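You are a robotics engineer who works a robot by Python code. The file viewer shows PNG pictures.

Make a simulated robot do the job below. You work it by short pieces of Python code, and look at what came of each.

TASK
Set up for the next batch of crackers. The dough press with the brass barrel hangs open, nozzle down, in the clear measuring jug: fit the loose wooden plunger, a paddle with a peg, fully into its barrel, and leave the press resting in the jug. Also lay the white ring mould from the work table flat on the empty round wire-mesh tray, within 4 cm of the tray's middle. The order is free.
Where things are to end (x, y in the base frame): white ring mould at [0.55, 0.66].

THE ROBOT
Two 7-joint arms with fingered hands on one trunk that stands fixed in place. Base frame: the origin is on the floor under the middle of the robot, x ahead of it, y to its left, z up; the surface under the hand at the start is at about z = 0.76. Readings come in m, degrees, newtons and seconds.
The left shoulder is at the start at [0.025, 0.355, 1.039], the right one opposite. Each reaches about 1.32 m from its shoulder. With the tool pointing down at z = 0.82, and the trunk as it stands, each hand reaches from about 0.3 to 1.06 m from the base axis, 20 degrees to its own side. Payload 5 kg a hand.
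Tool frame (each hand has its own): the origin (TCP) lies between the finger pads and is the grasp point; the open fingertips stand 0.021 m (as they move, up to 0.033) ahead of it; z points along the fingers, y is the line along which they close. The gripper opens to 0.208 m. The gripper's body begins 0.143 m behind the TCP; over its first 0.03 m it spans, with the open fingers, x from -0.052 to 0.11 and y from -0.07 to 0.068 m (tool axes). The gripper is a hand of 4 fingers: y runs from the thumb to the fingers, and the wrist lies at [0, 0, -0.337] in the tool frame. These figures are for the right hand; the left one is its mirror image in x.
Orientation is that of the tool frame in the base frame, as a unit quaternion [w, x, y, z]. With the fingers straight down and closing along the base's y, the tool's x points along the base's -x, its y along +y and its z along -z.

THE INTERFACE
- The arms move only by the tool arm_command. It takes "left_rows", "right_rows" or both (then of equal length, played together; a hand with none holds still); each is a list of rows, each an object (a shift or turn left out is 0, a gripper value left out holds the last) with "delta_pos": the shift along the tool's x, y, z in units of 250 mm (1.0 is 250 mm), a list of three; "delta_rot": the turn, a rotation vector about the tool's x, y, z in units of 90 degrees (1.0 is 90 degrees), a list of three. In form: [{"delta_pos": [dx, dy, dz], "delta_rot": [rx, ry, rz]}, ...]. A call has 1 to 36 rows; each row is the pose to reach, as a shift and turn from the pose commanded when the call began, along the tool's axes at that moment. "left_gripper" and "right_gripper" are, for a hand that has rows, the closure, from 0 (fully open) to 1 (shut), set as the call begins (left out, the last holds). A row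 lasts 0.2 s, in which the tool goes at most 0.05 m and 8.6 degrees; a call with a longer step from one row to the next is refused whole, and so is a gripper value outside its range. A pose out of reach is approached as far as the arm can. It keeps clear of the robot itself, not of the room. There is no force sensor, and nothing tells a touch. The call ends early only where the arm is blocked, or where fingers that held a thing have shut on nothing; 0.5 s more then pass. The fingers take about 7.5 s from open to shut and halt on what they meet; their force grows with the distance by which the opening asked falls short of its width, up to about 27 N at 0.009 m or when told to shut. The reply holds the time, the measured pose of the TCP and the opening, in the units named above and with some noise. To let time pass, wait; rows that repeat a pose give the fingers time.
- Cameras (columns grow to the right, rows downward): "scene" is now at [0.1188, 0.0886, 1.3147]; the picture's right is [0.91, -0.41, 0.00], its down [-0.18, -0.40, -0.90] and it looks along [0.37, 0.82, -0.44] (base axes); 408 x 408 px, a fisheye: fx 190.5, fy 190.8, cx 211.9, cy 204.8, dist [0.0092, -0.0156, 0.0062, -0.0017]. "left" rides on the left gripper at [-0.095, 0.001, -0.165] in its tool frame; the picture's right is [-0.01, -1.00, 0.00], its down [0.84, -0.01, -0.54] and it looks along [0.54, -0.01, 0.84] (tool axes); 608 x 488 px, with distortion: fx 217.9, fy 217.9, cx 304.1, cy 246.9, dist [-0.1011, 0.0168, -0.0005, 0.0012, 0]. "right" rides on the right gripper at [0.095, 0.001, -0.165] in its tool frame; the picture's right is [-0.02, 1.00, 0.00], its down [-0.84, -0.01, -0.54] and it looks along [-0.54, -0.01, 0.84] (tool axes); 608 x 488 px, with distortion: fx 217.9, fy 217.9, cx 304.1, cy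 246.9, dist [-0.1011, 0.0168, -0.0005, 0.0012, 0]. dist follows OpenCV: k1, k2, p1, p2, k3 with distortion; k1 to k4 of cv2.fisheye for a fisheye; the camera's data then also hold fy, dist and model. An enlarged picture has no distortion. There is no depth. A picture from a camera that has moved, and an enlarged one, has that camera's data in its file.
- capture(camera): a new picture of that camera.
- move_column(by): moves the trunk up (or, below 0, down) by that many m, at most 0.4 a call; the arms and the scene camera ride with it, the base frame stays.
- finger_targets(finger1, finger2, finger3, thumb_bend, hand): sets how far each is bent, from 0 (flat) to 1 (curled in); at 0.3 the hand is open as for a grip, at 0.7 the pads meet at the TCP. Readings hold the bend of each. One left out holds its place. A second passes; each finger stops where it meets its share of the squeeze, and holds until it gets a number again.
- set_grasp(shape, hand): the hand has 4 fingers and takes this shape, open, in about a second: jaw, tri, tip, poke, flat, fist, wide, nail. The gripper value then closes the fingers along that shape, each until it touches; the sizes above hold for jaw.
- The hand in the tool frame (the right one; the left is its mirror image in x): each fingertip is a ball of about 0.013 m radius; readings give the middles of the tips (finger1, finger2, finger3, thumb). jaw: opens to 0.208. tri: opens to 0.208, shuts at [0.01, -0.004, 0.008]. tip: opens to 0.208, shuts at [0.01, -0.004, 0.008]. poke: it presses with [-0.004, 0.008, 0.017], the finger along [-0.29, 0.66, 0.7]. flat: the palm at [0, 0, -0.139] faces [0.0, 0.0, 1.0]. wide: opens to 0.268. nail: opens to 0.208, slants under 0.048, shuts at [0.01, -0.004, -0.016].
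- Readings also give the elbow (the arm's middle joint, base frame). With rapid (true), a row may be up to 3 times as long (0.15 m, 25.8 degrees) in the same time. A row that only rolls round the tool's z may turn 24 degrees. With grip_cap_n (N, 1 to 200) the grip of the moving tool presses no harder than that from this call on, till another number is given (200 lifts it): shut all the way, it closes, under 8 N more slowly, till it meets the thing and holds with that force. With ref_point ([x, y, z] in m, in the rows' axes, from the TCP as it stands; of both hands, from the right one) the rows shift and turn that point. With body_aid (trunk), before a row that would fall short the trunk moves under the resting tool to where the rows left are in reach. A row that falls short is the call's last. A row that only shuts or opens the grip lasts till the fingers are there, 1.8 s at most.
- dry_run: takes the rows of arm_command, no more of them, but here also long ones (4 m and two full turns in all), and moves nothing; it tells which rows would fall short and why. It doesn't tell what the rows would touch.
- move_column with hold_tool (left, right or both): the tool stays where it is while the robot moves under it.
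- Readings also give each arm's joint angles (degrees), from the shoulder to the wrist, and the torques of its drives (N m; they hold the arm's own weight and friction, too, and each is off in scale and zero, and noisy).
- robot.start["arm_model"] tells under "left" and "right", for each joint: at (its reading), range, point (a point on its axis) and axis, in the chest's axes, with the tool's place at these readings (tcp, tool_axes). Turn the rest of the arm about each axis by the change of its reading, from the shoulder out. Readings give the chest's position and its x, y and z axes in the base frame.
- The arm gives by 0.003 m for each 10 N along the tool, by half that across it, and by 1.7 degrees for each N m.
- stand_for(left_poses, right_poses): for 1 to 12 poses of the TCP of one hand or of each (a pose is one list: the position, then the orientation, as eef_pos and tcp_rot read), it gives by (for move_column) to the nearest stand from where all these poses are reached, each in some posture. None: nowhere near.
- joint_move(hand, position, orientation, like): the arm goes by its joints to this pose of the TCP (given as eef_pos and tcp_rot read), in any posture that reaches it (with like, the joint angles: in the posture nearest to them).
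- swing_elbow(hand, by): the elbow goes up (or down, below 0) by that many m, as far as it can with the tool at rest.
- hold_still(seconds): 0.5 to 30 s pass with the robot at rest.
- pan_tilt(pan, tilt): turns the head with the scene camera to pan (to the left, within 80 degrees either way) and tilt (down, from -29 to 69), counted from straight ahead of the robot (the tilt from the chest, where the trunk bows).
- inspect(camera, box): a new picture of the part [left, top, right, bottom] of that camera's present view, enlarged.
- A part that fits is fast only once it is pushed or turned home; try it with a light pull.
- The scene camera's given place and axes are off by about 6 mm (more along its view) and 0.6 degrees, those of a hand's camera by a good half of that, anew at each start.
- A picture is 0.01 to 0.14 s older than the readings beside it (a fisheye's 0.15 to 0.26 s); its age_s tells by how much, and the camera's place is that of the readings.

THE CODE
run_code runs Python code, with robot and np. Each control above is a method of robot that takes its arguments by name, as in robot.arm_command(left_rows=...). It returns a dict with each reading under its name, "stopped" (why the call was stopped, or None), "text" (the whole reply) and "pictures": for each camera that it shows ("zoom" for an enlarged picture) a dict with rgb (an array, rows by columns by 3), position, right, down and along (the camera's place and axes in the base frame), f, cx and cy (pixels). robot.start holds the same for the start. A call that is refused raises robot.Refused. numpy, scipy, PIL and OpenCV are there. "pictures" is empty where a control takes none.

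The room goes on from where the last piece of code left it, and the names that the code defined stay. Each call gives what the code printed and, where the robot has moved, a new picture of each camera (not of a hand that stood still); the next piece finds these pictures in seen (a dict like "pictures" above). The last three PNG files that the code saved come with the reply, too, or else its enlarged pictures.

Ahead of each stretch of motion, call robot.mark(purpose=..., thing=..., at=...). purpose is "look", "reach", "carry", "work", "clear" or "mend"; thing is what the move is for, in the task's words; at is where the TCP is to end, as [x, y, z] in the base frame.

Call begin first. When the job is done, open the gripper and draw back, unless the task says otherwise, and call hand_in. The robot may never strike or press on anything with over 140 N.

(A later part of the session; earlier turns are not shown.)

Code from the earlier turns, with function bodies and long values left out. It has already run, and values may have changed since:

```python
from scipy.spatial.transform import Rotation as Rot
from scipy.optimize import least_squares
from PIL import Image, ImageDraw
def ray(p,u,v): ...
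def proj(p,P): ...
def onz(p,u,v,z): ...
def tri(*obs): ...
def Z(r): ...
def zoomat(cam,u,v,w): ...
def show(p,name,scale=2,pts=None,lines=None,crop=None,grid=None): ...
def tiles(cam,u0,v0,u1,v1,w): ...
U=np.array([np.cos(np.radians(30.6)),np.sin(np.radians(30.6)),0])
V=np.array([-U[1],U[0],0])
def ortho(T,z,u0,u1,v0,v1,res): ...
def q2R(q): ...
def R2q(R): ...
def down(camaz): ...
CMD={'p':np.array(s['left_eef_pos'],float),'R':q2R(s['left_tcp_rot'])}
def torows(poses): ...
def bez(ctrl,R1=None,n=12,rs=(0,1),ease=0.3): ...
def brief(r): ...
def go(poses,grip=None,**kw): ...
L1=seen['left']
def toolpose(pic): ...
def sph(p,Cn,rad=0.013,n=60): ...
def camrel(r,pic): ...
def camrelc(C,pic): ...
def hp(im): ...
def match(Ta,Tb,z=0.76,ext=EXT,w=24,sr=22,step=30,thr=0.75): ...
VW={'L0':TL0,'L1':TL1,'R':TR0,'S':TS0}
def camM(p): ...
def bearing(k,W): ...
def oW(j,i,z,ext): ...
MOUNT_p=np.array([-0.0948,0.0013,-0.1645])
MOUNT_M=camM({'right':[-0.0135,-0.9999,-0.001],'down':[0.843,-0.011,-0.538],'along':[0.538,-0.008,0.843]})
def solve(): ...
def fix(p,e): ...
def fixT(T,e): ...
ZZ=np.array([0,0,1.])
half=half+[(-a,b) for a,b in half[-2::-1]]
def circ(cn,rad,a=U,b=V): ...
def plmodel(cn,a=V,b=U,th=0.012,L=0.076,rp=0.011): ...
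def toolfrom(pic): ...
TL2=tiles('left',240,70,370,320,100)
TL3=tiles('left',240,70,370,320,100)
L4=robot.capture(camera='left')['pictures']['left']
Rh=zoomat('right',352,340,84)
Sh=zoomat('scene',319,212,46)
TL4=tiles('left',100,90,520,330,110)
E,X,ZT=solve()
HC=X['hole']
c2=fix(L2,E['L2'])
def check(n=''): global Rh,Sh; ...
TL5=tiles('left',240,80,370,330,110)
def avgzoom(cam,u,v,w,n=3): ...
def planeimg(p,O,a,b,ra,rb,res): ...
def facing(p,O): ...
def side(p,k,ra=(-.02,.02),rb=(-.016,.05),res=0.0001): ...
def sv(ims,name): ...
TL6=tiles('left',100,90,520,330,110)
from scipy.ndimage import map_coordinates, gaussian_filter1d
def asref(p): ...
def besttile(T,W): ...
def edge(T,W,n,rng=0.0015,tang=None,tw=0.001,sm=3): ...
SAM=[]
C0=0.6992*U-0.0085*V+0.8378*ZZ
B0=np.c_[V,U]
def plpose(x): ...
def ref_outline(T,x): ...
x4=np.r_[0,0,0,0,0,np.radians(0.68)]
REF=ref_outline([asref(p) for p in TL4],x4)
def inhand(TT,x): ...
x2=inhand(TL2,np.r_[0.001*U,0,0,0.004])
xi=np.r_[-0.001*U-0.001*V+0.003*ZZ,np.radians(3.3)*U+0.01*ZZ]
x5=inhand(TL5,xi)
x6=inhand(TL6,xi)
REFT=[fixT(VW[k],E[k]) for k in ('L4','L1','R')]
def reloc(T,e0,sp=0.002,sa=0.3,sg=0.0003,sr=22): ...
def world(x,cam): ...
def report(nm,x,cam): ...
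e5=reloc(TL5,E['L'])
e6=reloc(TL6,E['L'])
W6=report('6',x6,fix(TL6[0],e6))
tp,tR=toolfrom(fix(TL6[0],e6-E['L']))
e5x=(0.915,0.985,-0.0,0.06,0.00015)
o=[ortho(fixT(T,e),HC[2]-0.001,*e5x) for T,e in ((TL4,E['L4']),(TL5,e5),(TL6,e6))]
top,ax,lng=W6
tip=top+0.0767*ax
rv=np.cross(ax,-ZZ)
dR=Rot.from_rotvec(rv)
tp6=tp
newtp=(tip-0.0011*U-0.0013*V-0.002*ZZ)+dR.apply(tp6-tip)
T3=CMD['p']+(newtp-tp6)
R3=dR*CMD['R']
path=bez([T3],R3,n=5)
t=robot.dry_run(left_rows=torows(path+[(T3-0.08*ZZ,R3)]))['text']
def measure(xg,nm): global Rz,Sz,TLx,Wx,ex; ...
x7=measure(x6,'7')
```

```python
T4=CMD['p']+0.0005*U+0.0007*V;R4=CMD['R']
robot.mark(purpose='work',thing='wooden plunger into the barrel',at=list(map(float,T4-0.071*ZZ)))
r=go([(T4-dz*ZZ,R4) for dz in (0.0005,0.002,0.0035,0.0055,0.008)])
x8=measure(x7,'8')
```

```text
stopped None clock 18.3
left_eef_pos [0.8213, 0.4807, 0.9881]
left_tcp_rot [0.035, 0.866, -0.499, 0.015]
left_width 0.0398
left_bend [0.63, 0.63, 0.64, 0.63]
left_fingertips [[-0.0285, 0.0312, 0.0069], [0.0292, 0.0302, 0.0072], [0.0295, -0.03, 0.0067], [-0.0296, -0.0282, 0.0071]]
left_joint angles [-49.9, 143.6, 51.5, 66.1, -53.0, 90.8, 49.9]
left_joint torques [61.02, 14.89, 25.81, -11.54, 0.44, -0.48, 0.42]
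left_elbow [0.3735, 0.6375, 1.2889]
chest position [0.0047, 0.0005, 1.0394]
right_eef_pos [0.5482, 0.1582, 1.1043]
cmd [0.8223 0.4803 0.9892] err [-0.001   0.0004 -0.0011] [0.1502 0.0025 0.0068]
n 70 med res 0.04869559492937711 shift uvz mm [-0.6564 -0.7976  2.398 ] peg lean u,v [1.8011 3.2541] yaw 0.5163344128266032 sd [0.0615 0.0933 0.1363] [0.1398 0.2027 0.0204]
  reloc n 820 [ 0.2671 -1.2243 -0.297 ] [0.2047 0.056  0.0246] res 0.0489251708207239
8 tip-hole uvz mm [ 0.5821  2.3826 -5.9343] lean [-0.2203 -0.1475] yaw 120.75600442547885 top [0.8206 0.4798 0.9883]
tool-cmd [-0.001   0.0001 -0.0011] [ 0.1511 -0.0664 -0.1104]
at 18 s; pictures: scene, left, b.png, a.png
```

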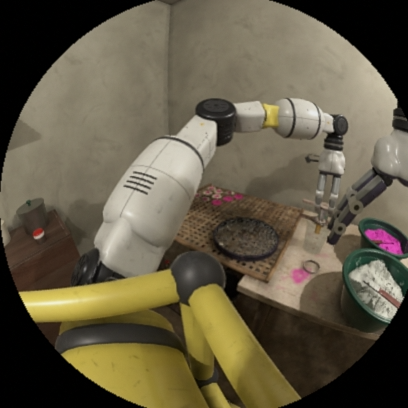

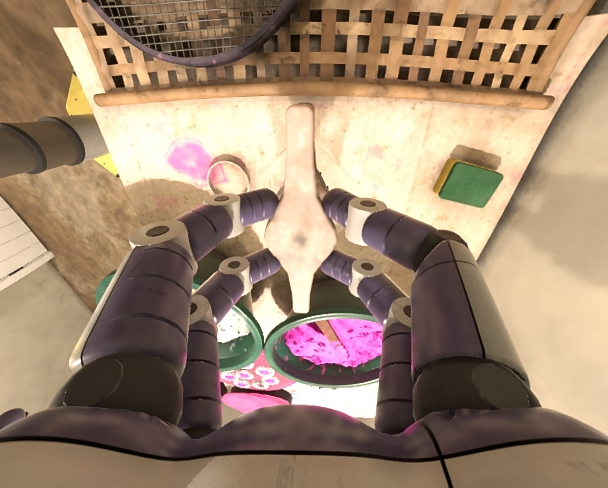

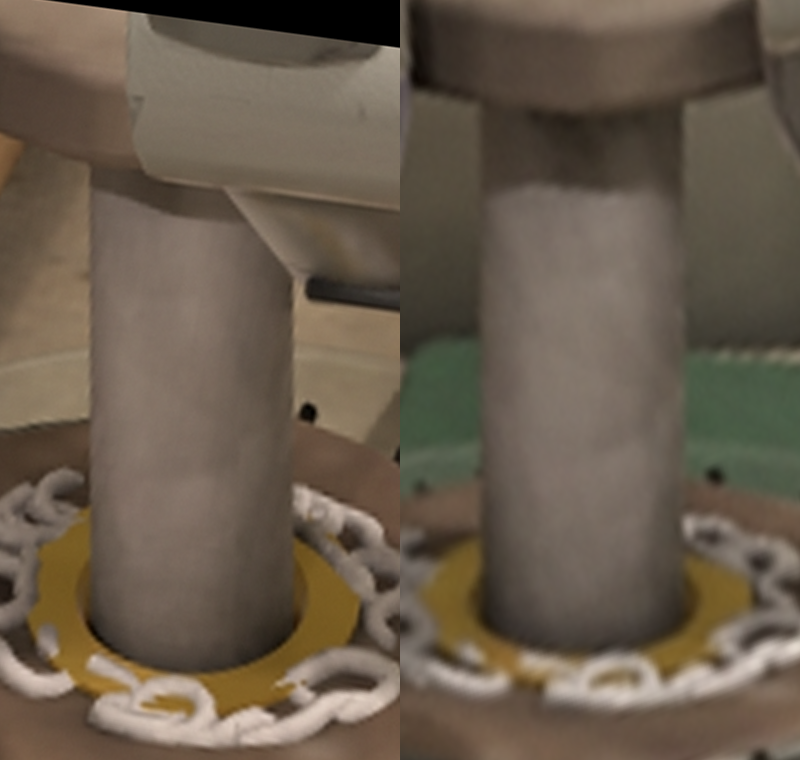

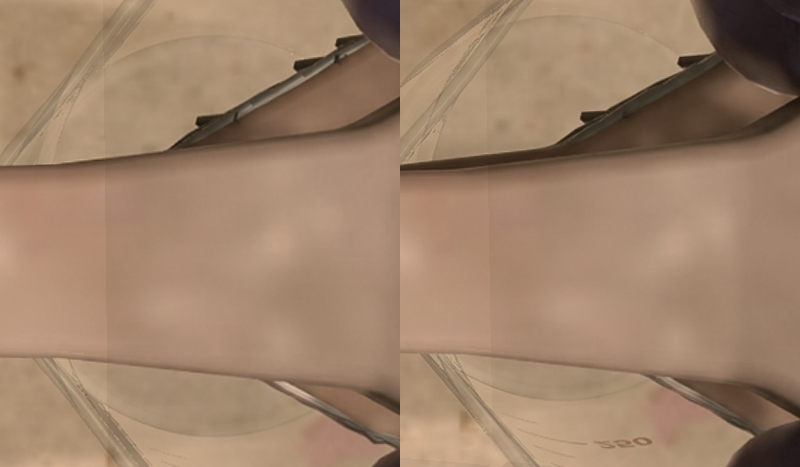

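```python
r=go(bez([CMD['p']-0.026*ZZ-0.0003*U],None,n=6))
if r['left_eef_pos'][2]-CMD['p'][2]<0.003 and r['stopped'] is None:
    r=go(bez([CMD['p']-0.029*ZZ],None,n=7))
check()
TLx=tiles('left',100,90,520,330,110)
x9=inhand(TLx,x8);ex=reloc(TLx,E['L']);Wx=report('9',x9,fix(TLx[0],ex))
```

```text
stopped None clock 19.9
left_eef_pos [0.821, 0.481, 0.9622]
left_tcp_rot [0.035, 0.866, -0.498, 0.015]
left_width 0.0398
left_bend [0.63, 0.63, 0.64, 0.63]
left_fingertips [[-0.0285, 0.0312, 0.0069], [0.0292, 0.0302, 0.0072], [0.0295, -0.03, 0.0067], [-0.031, -0.0283, 0.0065]]
left_joint angles [-50.5, 142.9, 50.6, 68.1, -53.3, 88.4, 50.4]
left_joint torques [61.07, 14.17, 25.75, -13.09, 0.69, -0.52, 0.18]
left_elbow [0.371, 0.6397, 1.2844]
chest position [0.0046, 0.0005, 1.0394]
right_eef_pos [0.5482, 0.1582, 1.1043]
cmd [0.822  0.4802 0.9632] err [-0.001   0.0008 -0.001 ] [ 0.1519  0.0067 -0.0924]
stopped None clock 21.5
left_eef_pos [0.8213, 0.4795, 0.9351]
left_tcp_rot [0.035, 0.866, -0.498, 0.015]
left_width 0.0398
left_bend [0.63, 0.63, 0.64, 0.63]
left_fingertips [[-0.0285, 0.0312, 0.0069], [0.0292, 0.0302, 0.0072], [0.0295, -0.03, 0.0067], [-0.031, -0.0283, 0.0065]]
left_joint angles [-51.8, 142.0, 50.7, 70.0, -54.4, 86.4, 51.1]
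left_joint torques [60.94, 15.91, 26.49, -12.98, 0.6, -0.54, 0.21]
left_elbow [0.3734, 0.6503, 1.2741]
chest position [0.0053, -0.0012, 1.039]
right_eef_pos [0.5481, 0.1582, 1.1043]
cmd [0.822  0.4802 0.9342] err [-0.0007 -0.0007  0.0009] [ 0.1519  0.0067 -0.0924]
n 70 med res 0.053110589829380085 shift uvz mm [-0.7483 -0.5687  2.6403] peg lean u,v [1.8795 3.2877] yaw 0.5759368462747353 sd [0.0437 0.0629 0.148 ] [0.1582 0.2271 0.0224]
  reloc n 655 [-0.1772 -0.3625 -0.3068] [ 0.0397  0.0094 -0.0499] res 0.05172102336931105
9 tip-hole uvz mm [  0.2736   2.8942 -59.313 ] lean [-0.1324 -0.141 ] yaw 120.82428147299568 top [0.8199 0.48   0.9349]
at 22 s; pictures: scene, left, a.png, b.png
```

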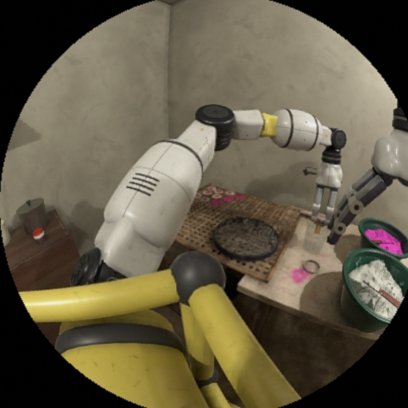

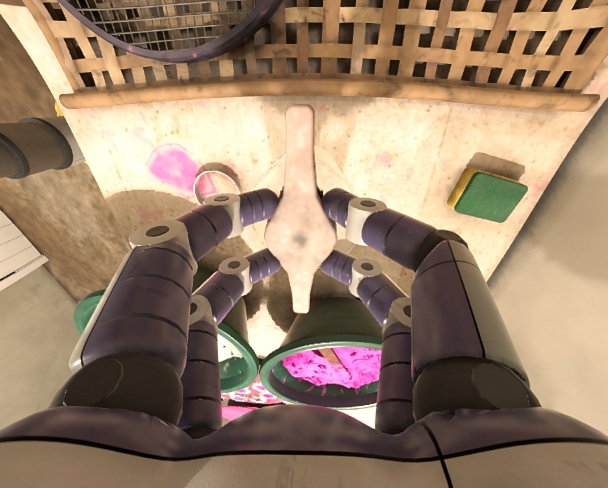

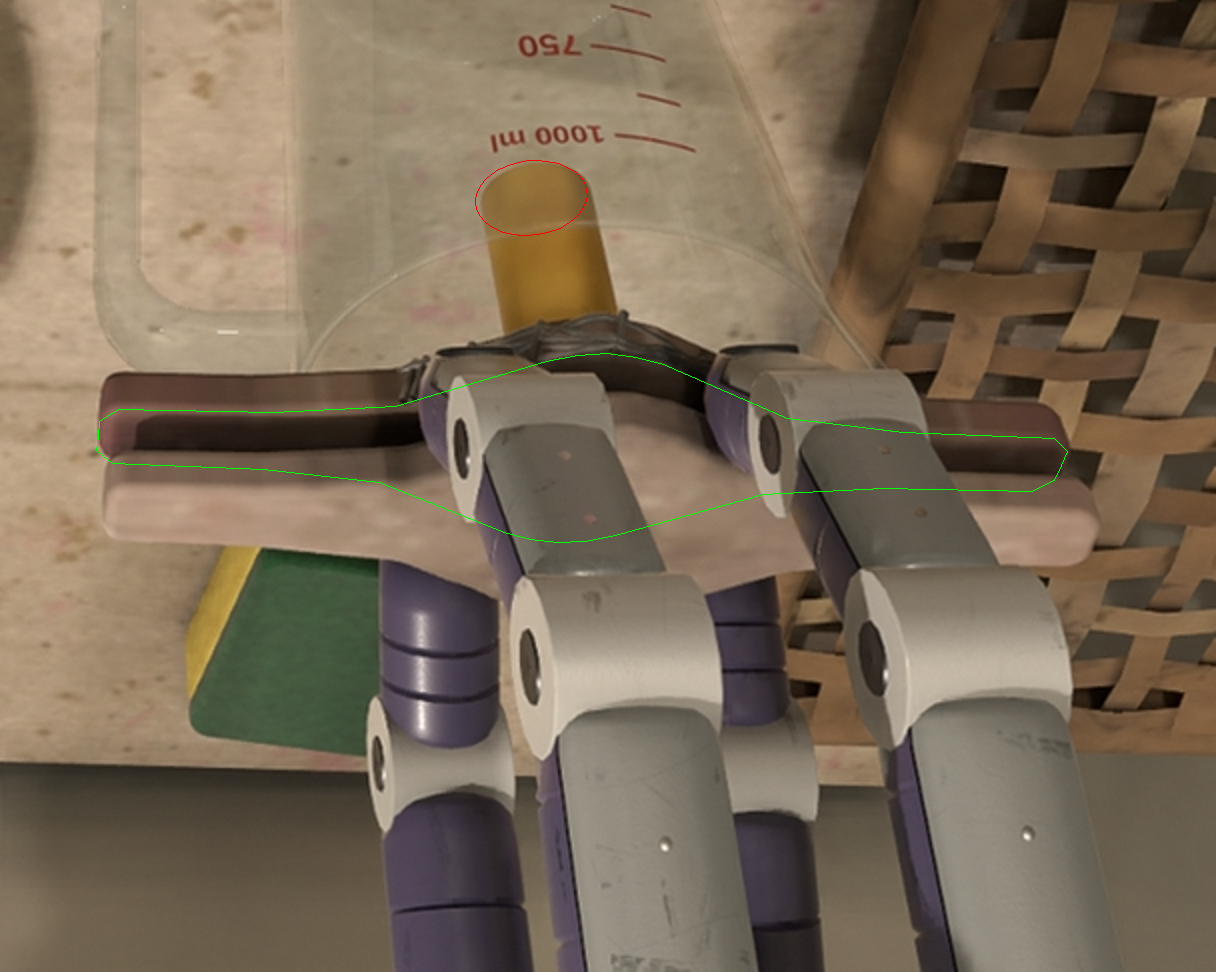

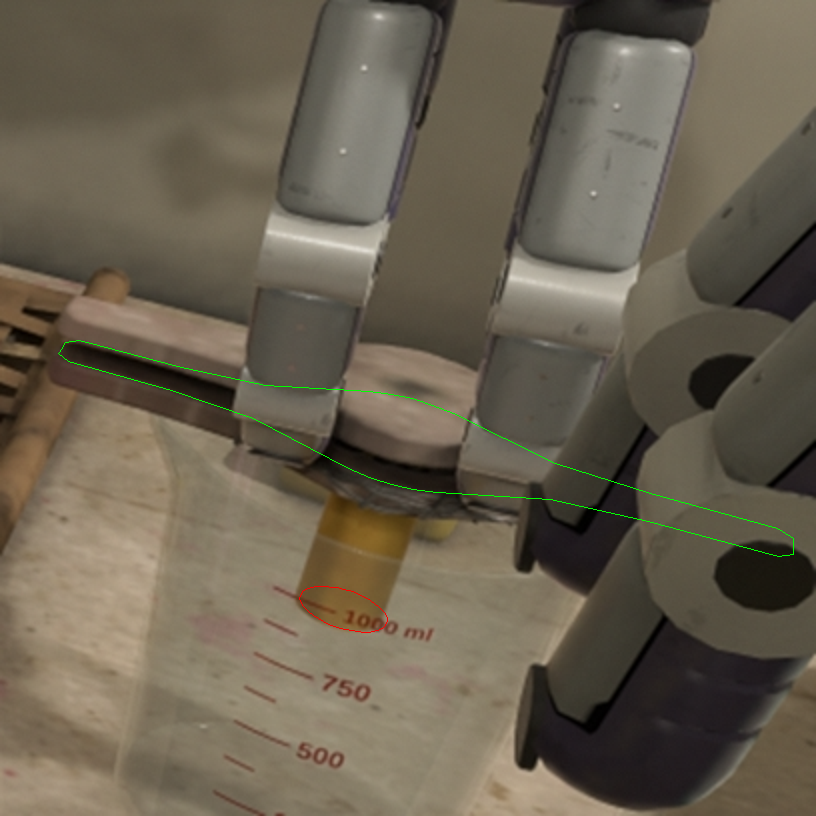

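```python
T9=CMD['p'].copy()
robot.mark(purpose='work',thing='press the wooden plunger home',at=list(map(float,T9-0.009*ZZ)))
r=go([(T9-dz*ZZ,R4) for dz in (0.003,0.006,0.009,0.012,0.014)])
check()
TLx=tiles('left',100,90,520,330,110)
x10=inhand(TLx,x9);ex=reloc(TLx,E['L']);Wx=report('10',x10,fix(TLx[0],ex))
```

```text
stopped None clock 22.6
left_eef_pos [0.8218, 0.4807, 0.9276]
left_tcp_rot [0.035, 0.866, -0.499, 0.015]
left_width 0.0402
left_bend [0.63, 0.63, 0.64, 0.63]
left_fingertips [[-0.0285, 0.0312, 0.0069], [0.0287, 0.0314, 0.0078], [0.0295, -0.03, 0.0067], [-0.031, -0.0283, 0.0065]]
left_joint angles [-52.1, 141.9, 50.3, 70.4, -54.5, 85.6, 51.2]
left_joint torques [49.85, 15.29, 21.12, -8.86, 0.71, -0.74, 0.28]
left_elbow [0.375, 0.6481, 1.2717]
chest position [0.0038, -0.0005, 1.0392]
right_eef_pos [0.5484, 0.1575, 1.1036]
cmd [0.822  0.4802 0.9202] err [-0.0002  0.0005  0.0074] [0.1502 0.0025 0.0068]
n 70 med res 0.05247268223678662 shift uvz mm [-0.7707 -0.5576  3.0335] peg lean u,v [1.8672 3.3677] yaw 0.5781333698682065 sd [0.0386 0.0538 0.1199] [0.1325 0.2018 0.0192]
  reloc n 608 [-0.3015 -0.3757 -0.2544] [ 0.1785  0.0865 -0.1299] res 0.058985256745913706
10 tip-hole uvz mm [  0.5141   2.947  -65.5375] lean [-0.032  -0.0886] yaw 120.82997654538917 top [0.82   0.4801 0.9287]
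at 23 s; pictures: scene, left, a.png, b.png
```

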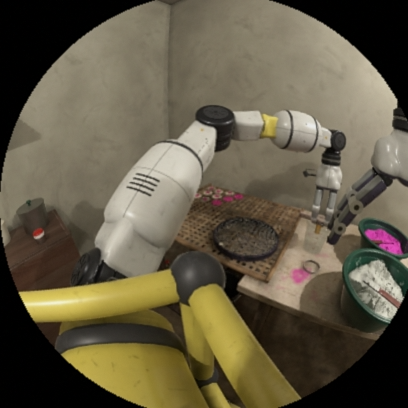

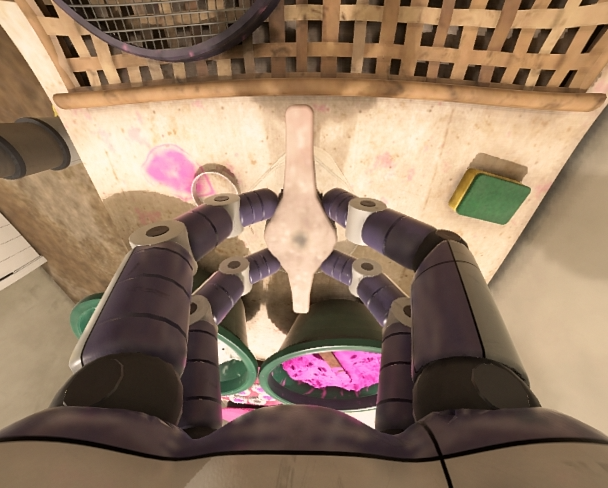

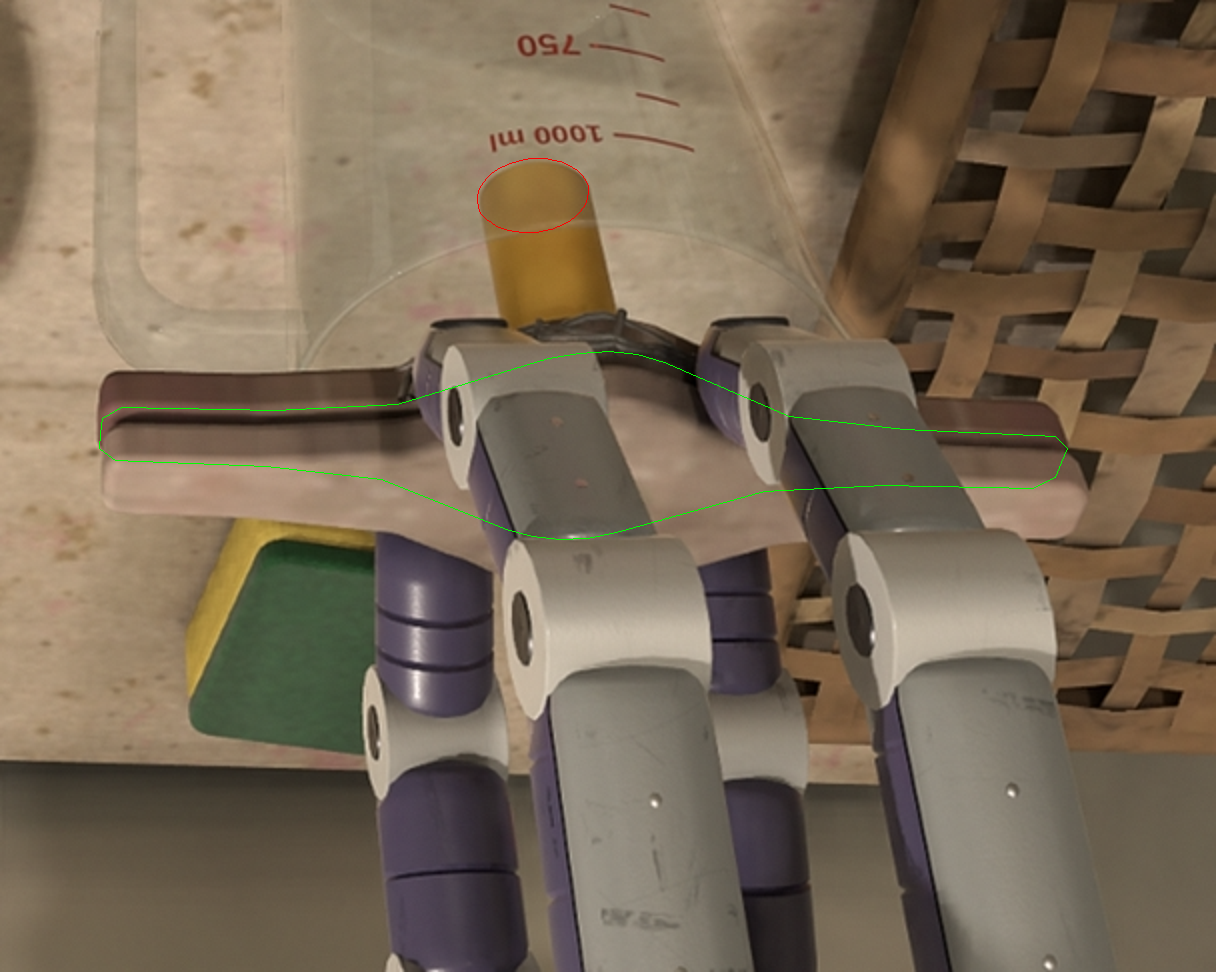

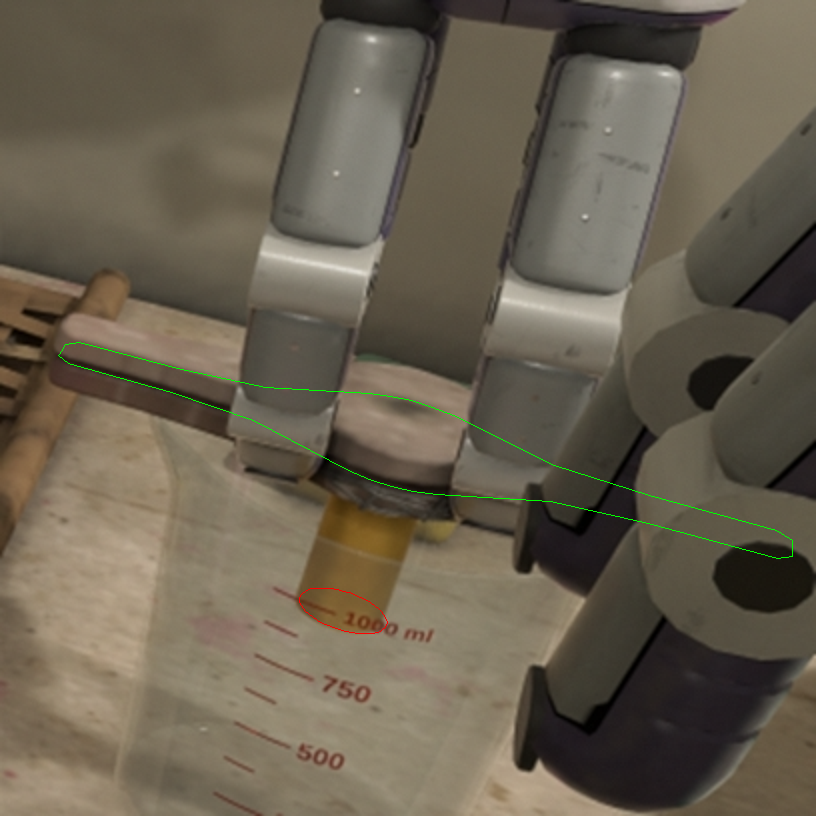

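```python
Rh10,Sh10=Rh,Sh
Tseat=np.r_[CMD['p'][:2],0.9282]
robot.mark(purpose='work',thing='light pull on the wooden plunger',at=list(map(float,Tseat+0.005*ZZ)))
r=go([(Tseat+dz*ZZ,R4) for dz in (-0.004,0.0,0.003,0.005)])
check()
```

```text
stopped None clock 23.7
left_eef_pos [0.8224, 0.4799, 0.9325]
left_tcp_rot [0.035, 0.866, -0.499, 0.016]
left_width 0.04
left_bend [0.63, 0.63, 0.64, 0.63]
left_fingertips [[-0.0285, 0.0312, 0.0069], [0.0288, 0.0304, 0.0069], [0.0295, -0.03, 0.0067], [-0.031, -0.0283, 0.0065]]
left_joint angles [-51.7, 142.1, 50.2, 70.1, -54.1, 86.0, 51.0]
left_joint torques [60.22, 15.4, 27.08, -12.71, 0.75, -0.27, 0.33]
left_elbow [0.3749, 0.6474, 1.2719]
chest position [0.0049, -0.0008, 1.0376]
right_eef_pos [0.5492, 0.157, 1.1032]
cmd [0.822  0.4802 0.9332] err [ 0.0004 -0.0003 -0.0007] [0.2074 0.1017 0.0109]
at 24 s; pictures: scene, left, a.png, b.png
```

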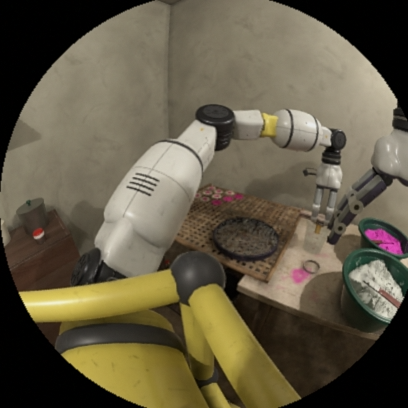

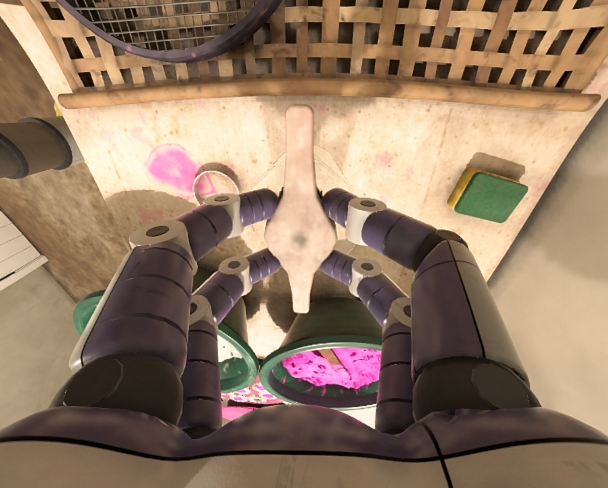

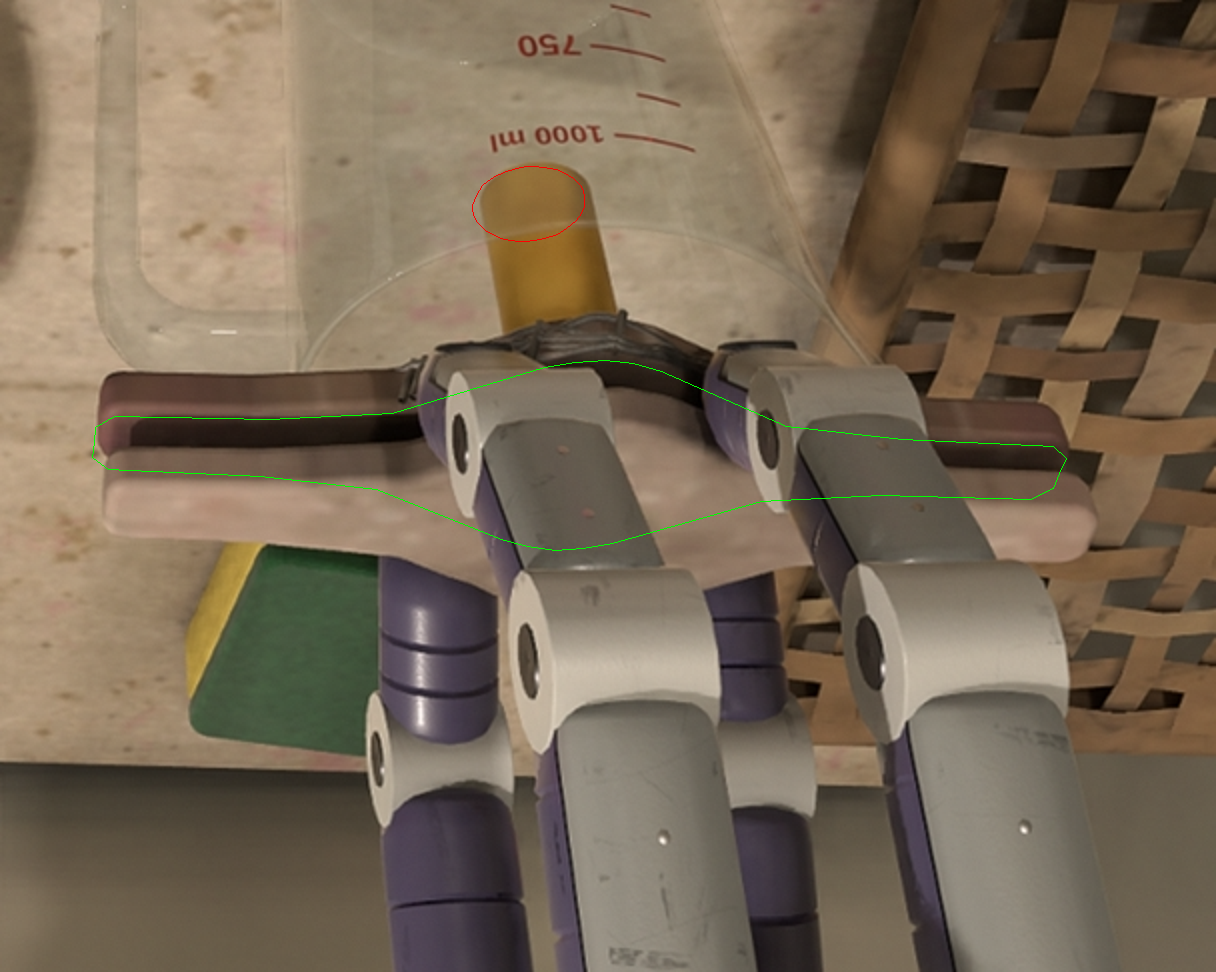

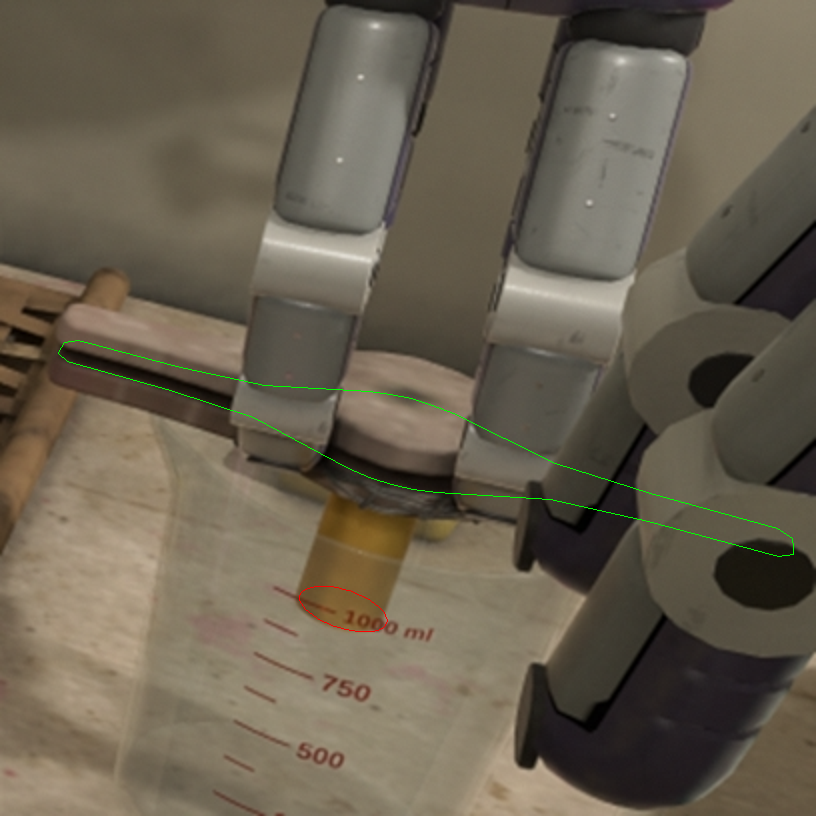

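```python
robot.mark(purpose='work',thing='press the wooden plunger home',at=list(map(float,Tseat)))
r=go([(Tseat+dz*ZZ,R4) for dz in (0.002,-0.002,-0.006,-0.010,-0.014,-0.017)])
check();Rh11,Sh11=Rh,Sh
TLx=tiles('left',100,90,520,330,110)
x11=inhand(TLx,x10);ex=reloc(TLx,E['L']);Wx=report('11',x11,fix(TLx[0],ex))
def gapimg(p,k):
    return planeimg(fix(p,E[k]),HC-0.0092*U,-V,ZZ,(0.05,0.11),(-0.016,0.028),0.0001)[0]
sv([gapimg(Rh10,'R'),gapimg(Rh11,'R')],'c.png')
```

```text
stopped None clock 25.1
left_eef_pos [0.8223, 0.4807, 0.9272]
left_tcp_rot [0.034, 0.865, -0.5, 0.017]
left_width 0.0402
left_bend [0.63, 0.63, 0.64, 0.63]
left_fingertips [[-0.0285, 0.0312, 0.0069], [0.0289, 0.0308, 0.0065], [0.0283, -0.0295, 0.006], [-0.031, -0.0283, 0.0065]]
left_joint angles [-52.4, 141.7, 50.8, 70.5, -54.9, 85.5, 51.4]
left_joint torques [35.25, 14.71, 13.59, -3.84, 0.61, -0.97, 0.25]
left_elbow [0.3739, 0.6505, 1.2669]
chest position [0.0034, 0.0002, 1.0396]
right_eef_pos [0.5484, 0.1571, 1.1041]
cmd [0.822  0.4802 0.9112] err [0.0003 0.0005 0.016 ] [0.3581 0.1413 0.1731]
n 70 med res 0.04984622753195257 shift uvz mm [-0.7244 -0.5548  3.6805] peg lean u,v [1.7577 3.5143] yaw 0.6022052549280493 sd [0.0375 0.0496 0.1258] [0.1486 0.1994 0.0195]
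  reloc n 642 [ 0.4517 -1.3838 -1.128 ] [ 0.0708  0.185  -0.0122] res 0.056949148226043134
11 tip-hole uvz mm [  0.5671   2.854  -65.5609] lean [-0.0064 -0.0405] yaw 120.86754530927861 top [0.8201 0.4799 0.9287]
at 25 s; pictures: scene, left, a.png, b.png, c.png
```

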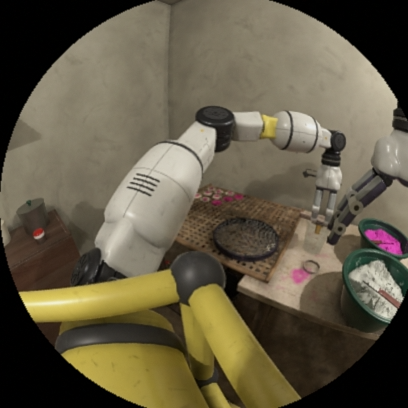

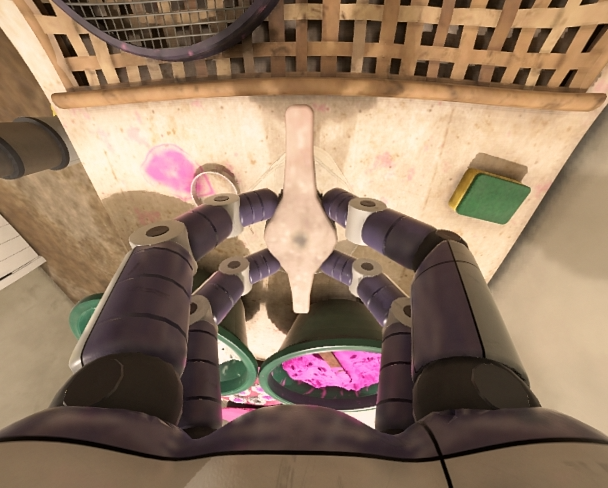

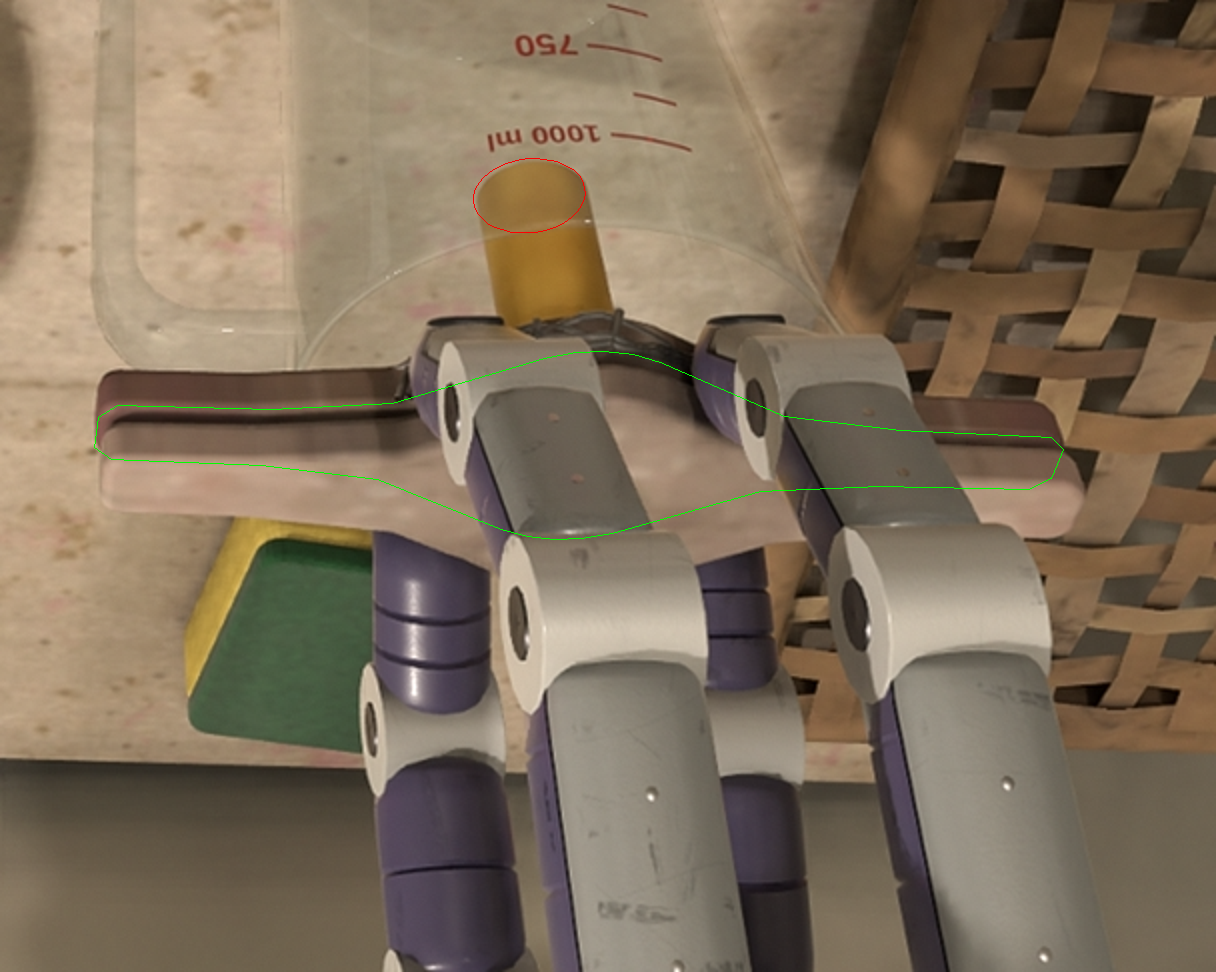

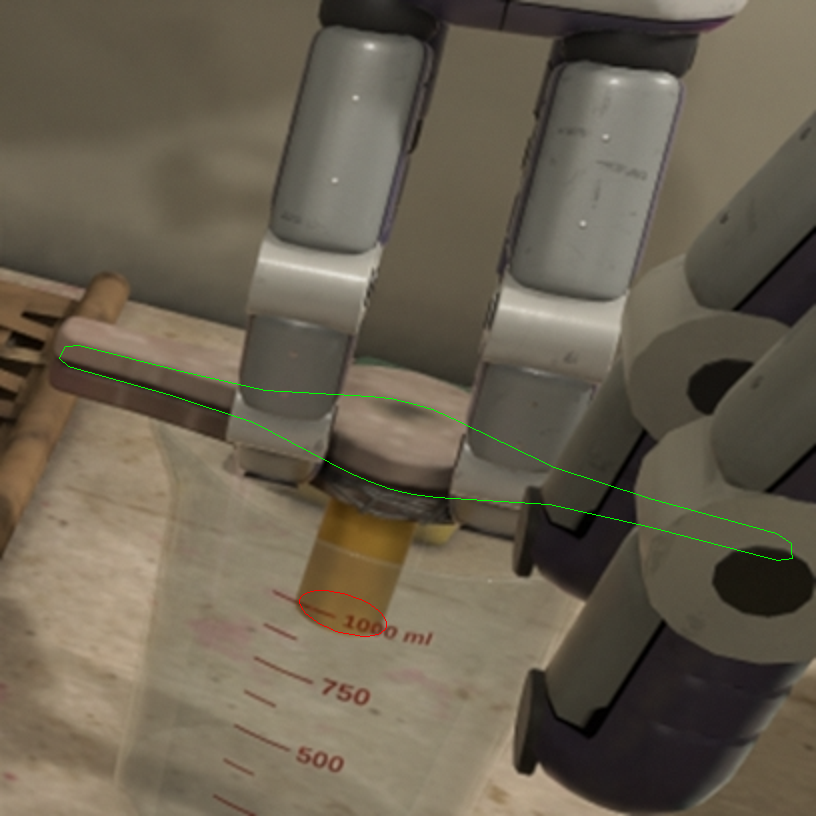

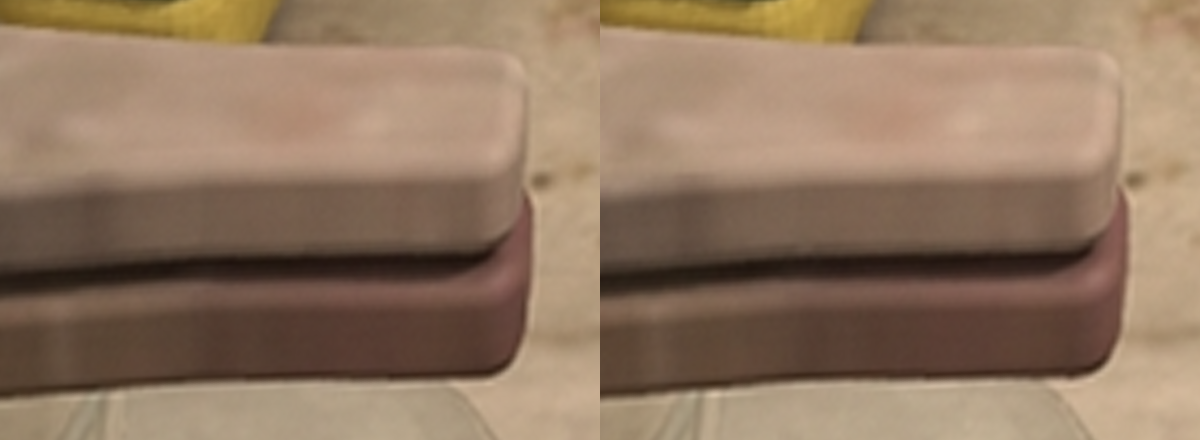

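```python
ct=dict(L1,position=MOUNT_p,right=MOUNT_M[:,0],down=MOUNT_M[:,1],along=MOUNT_M[:,2]);ct=fix(ct,E['L'])
JT=[]
for uv_ in [(186,202),(128,236),(97,378)]:
    o_,d_=ray(ct,*uv_);q=o_+d_*(-0.044-o_[0])/d_[0];JT.append(q);print(q)
def handpts(w):
    k=(w-0.093)/2;pts=[]
    ch=[(w/2+0.013,0.008,0.013),(JT[0][1]+0.75*k,JT[0][2],0.018),(JT[1][1]+0.45*k,JT[1][2],0.019),(JT[2][1],JT[2][2],0.021)]
    for a,b in zip(ch[:-1],ch[1:]):
        for t in np.linspace(0,1,5):
            y,z,rr=np.array(a)*(1-t)+np.array(b)*t
            for sx in(-1,1):
                for sy in(-1,1):pts.append((sx*.029,sy*y,z,rr))
    for sx in(-1,1):
        for sy in(-1,1):pts.append((sx*.03,sy*.045,-.17,.028))
    pts.append((-.095,0,-.175,.032))
    return np.array(pts)
def cyl(P,cn,r0,r1,z0,z1):
    rr=np.interp(P[:,2],[z0,z1],[r0,r1]);dr=np.linalg.norm(P[:,:2]-cn[:2],axis=1)-rr;dz=P[:,2]-z1
    return np.where((dr>0)&(dz>0),np.hypot(dr,dz),np.maximum(dr,dz))
def box(P,cn,hu,hv,z1):
    d=np.c_[abs((P-cn)@U)-hu,abs((P-cn)@V)-hv,P[:,2]-z1];return np.linalg.norm(np.maximum(d,0),axis=1)+np.minimum(d.max(1),0)
def clear(p,R,w):
    h=handpts(w);P=p+R.apply(h[:,:3])
    return {k:round(float((v-h[:,3]).min()),3) for k,v in dict(jug=cyl(P,HC,.048,.061,.76,.907),mid=cyl(P,HC,.033,.033,.76,.929),arms=box(P,HC,.013,.115,.929),bowl=cyl(P,np.array([.742,.087,0]),.15,.18,.76,.915)).items()}
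RC=X['ring'].copy()
o=[ortho(fixT(VW[k],E[k]),RC[2],0.758,0.858,-0.08,0.02,0.00025) for k in ('L0','L1','R')]
Image.fromarray(np.hstack(o)).save('a.png')
for az in (75,195,205,215):print(az,clear(np.r_[RC[:2],.783],down(az),.083))
keep=dict(CMD);CMD['p']=Tseat.copy()
PR=np.r_[RC[:2],0.83]
path=bez([Tseat+0.10*ZZ,np.r_[(RC+0.05*U)[:2],1.02],np.r_[(RC-0.01*U)[:2],1.02],np.r_[RC[:2],0.95],PR],down(205),n=22,rs=(0.14,0.8))
for p,R in path:print(round(p@U,3),round(p@V,3),round(p[2],3),clear(p,R,.083))
print(max(np.degrees((a[1].inv()*b[1]).magnitude()) for a,b in zip(path[:-1],path[1:])))
CMD.update(keep)
print(robot.dry_run(left_rows=torows(path+[(np.r_[RC[:2],.783],down(205)),(np.r_[RC[:2],.88],down(205)),(np.array([.547,.663,.845]),down(205))]))['text'])
```

```text
[-0.044   0.0787 -0.0268]
[-0.044   0.088  -0.0738]
[-0.044   0.0482 -0.1421]
75 {'jug': 0.01, 'mid': 0.028, 'arms': 0.029, 'bowl': 0.057}
195 {'jug': 0.02, 'mid': 0.044, 'arms': 0.058, 'bowl': 0.023}
205 {'jug': 0.03, 'mid': 0.052, 'arms': 0.069, 'bowl': 0.022}
215 {'jug': 0.04, 'mid': 0.06, 'arms': 0.07, 'bowl': 0.024}
0.952 -0.005 0.931 {'jug': -0.001, 'mid': 0.013, 'arms': 0.026, 'bowl': 0.143}
0.952 -0.005 0.937 {'jug': 0.005, 'mid': 0.014, 'arms': 0.027, 'bowl': 0.145}
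0.951 -0.005 0.946 {'jug': 0.014, 'mid': 0.017, 'arms': 0.029, 'bowl': 0.148}
0.948 -0.006 0.958 {'jug': 0.026, 'mid': 0.019, 'arms': 0.029, 'bowl': 0.149}
0.942 -0.008 0.972 {'jug': 0.04, 'mid': 0.025, 'arms': 0.031, 'bowl': 0.149}
0.931 -0.01 0.987 {'jug': 0.055, 'mid': 0.034, 'arms': 0.036, 'bowl': 0.146}
0.914 -0.014 0.999 {'jug': 0.067, 'mid': 0.045, 'arms': 0.045, 'bowl': 0.138}
0.894 -0.018 1.006 {'jug': 0.075, 'mid': 0.053, 'arms': 0.053, 'bowl': 0.129}
0.873 -0.022 1.008 {'jug': 0.077, 'mid': 0.056, 'arms': 0.056, 'bowl': 0.119}
0.853 -0.025 1.004 {'jug': 0.074, 'mid': 0.053, 'arms': 0.056, 'bowl': 0.106}
0.835 -0.027 0.993 {'jug': 0.064, 'mid': 0.047, 'arms': 0.057, 'bowl': 0.091}
0.822 -0.029 0.977 {'jug': 0.049, 'mid': 0.043, 'arms': 0.058, 'bowl': 0.076}
0.814 -0.03 0.957 {'jug': 0.035, 'mid': 0.043, 'arms': 0.061, 'bowl': 0.064}
0.81 -0.03 0.936 {'jug': 0.028, 'mid': 0.049, 'arms': 0.063, 'bowl': 0.047}
0.809 -0.03 0.915 {'jug': 0.029, 'mid': 0.055, 'arms': 0.066, 'bowl': 0.032}
0.808 -0.03 0.894 {'jug': 0.033, 'mid': 0.061, 'arms': 0.07, 'bowl': 0.022}
0.808 -0.03 0.875 {'jug': 0.037, 'mid': 0.064, 'arms': 0.073, 'bowl': 0.018}
0.808 -0.03 0.86 {'jug': 0.039, 'mid': 0.065, 'arms': 0.072, 'bowl': 0.014}
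0.808 -0.03 0.847 {'jug': 0.039, 'mid': 0.065, 'arms': 0.072, 'bowl': 0.011}
0.808 -0.03 0.838 {'jug': 0.04, 'mid': 0.062, 'arms': 0.072, 'bowl': 0.011}
0.808 -0.03 0.833 {'jug': 0.038, 'mid': 0.061, 'arms': 0.072, 'bowl': 0.012}
0.808 -0.03 0.83 {'jug': 0.038, 'mid': 0.061, 'arms': 0.072, 'bowl': 0.013}
8.026924043693809
every row is in reach
left fingertips at the last pose, as now bent (base frame): [[0.534, 0.623, 0.838], [0.586, 0.647, 0.838], [0.561, 0.703, 0.839], [0.507, 0.676, 0.838]]
at 25 s; pictures: scene, a.png
```

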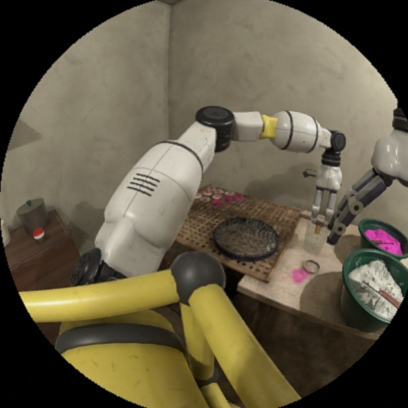

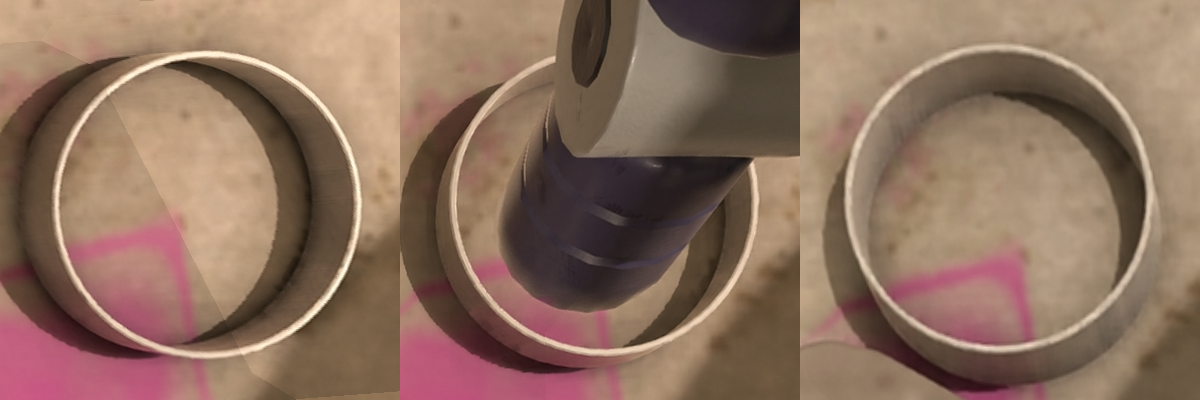

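```python
RC=0.8068*U-0.0304*V+0.7744*ZZ
robot.mark(purpose='clear',thing='wooden plunger',at=list(map(float,Tseat+0.05*ZZ)))
r=go([(Tseat+dz*ZZ,R4) for dz in (-0.009,-0.001)])
r=go([(CMD['p'],R4)],grip=0.745)
assert r['left_width']>0.048
PR=np.r_[(RC+0.012*V)[:2],0.84]
path=bez([Tseat+0.10*ZZ,np.r_[(RC+0.05*U+0.02*V)[:2],1.02],np.r_[(RC-0.01*U+0.015*V)[:2],1.02],np.r_[PR[:2],0.95],PR],down(205),n=22,rs=(0.14,0.8))
print([min(clear(p,R,.083).values()) for p,R in path])
robot.mark(purpose='reach',thing='white ring mould',at=[float(RC[0]),float(RC[1]),0.784])
r=go(path,grip=0.6)
L12=robot.capture(camera='left')['pictures']['left']
check()
TL12=tiles('left',140,60,470,320,110)
```

```text
stopped None clock 25.9
left_eef_pos [0.8213, 0.479, 0.9266]
left_tcp_rot [0.036, 0.866, -0.499, 0.015]
left_width 0.0392
left_bend [0.63, 0.63, 0.64, 0.63]
left_fingertips [[-0.0285, 0.0312, 0.0069], [0.0293, 0.0308, 0.0078], [0.0288, -0.0301, 0.0069], [-0.031, -0.0283, 0.0065]]
left_joint angles [-52.1, 141.8, 50.5, 70.4, -54.5, 85.8, 51.3]
left_joint torques [59.41, 13.14, 25.78, -11.01, 0.45, -0.49, 0.51]
left_elbow [0.3764, 0.6458, 1.2691]
chest position [0.005, -0.0005, 1.0392]
right_eef_pos [0.5489, 0.1576, 1.1045]
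cmd [0.822  0.4802 0.9272] err [-0.0007 -0.0012 -0.0006] [0.051  0.0597 0.0052]
stopped None clock 27.2
left_eef_pos [0.8212, 0.4789, 0.9262]
left_tcp_rot [0.034, 0.865, -0.5, 0.015]
left_width 0.0553
left_bend [0.6, 0.6, 0.6, 0.59]
left_fingertips [[-0.0296, 0.0389, 0.0078], [0.0289, 0.0403, 0.0082], [0.0288, -0.0391, 0.0081], [-0.0294, -0.0399, 0.0084]]
left_joint angles [-52.1, 141.8, 50.5, 70.5, -54.6, 85.7, 51.4]
left_joint torques [58.86, 15.15, 26.0, -13.12, 0.21, -0.64, 0.38]
left_elbow [0.3764, 0.6458, 1.2691]
chest position [0.005, -0.0005, 1.0394]
right_eef_pos [0.549, 0.1577, 1.1044]
cmd [0.822  0.4802 0.9272] err [-0.0008 -0.0013 -0.001 ] [ 0.2437 -0.0572  0.1649]
[-0.002, 0.004, 0.012, 0.018, 0.024, 0.034, 0.044, 0.052, 0.056, 0.054, 0.05, 0.047, 0.042, 0.035, 0.035, 0.035, 0.03, 0.026, 0.024, 0.021, 0.021, 0.021]
stopped None clock 32.1
left_eef_pos [0.7032, 0.3945, 0.8392]
left_tcp_rot [0.0, 0.977, 0.215, 0.001]
left_width 0.0834
left_bend [0.54, 0.54, 0.54, 0.54]
left_fingertips [[-0.0289, 0.0543, 0.0086], [0.0298, 0.0539, 0.0075], [0.029, -0.0543, 0.0076], [-0.0283, -0.0549, 0.009]]
left_joint angles [-43.7, 140.8, 41.1, 99.2, -58.0, 71.1, 154.6]
left_joint torques [51.73, 13.95, 25.46, -13.2, 0.27, -0.33, 0.32]
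left_elbow [0.3367, 0.6589, 1.3062]
chest position [0.0051, -0.0005, 1.0387]
right_eef_pos [0.549, 0.1576, 1.1044]
cmd [0.7038 0.3949 0.84  ] err [-0.0006 -0.0004 -0.0008] [-0.0248  0.1118  0.1785]
at 32 s; pictures: scene, left, a.png, b.png
```

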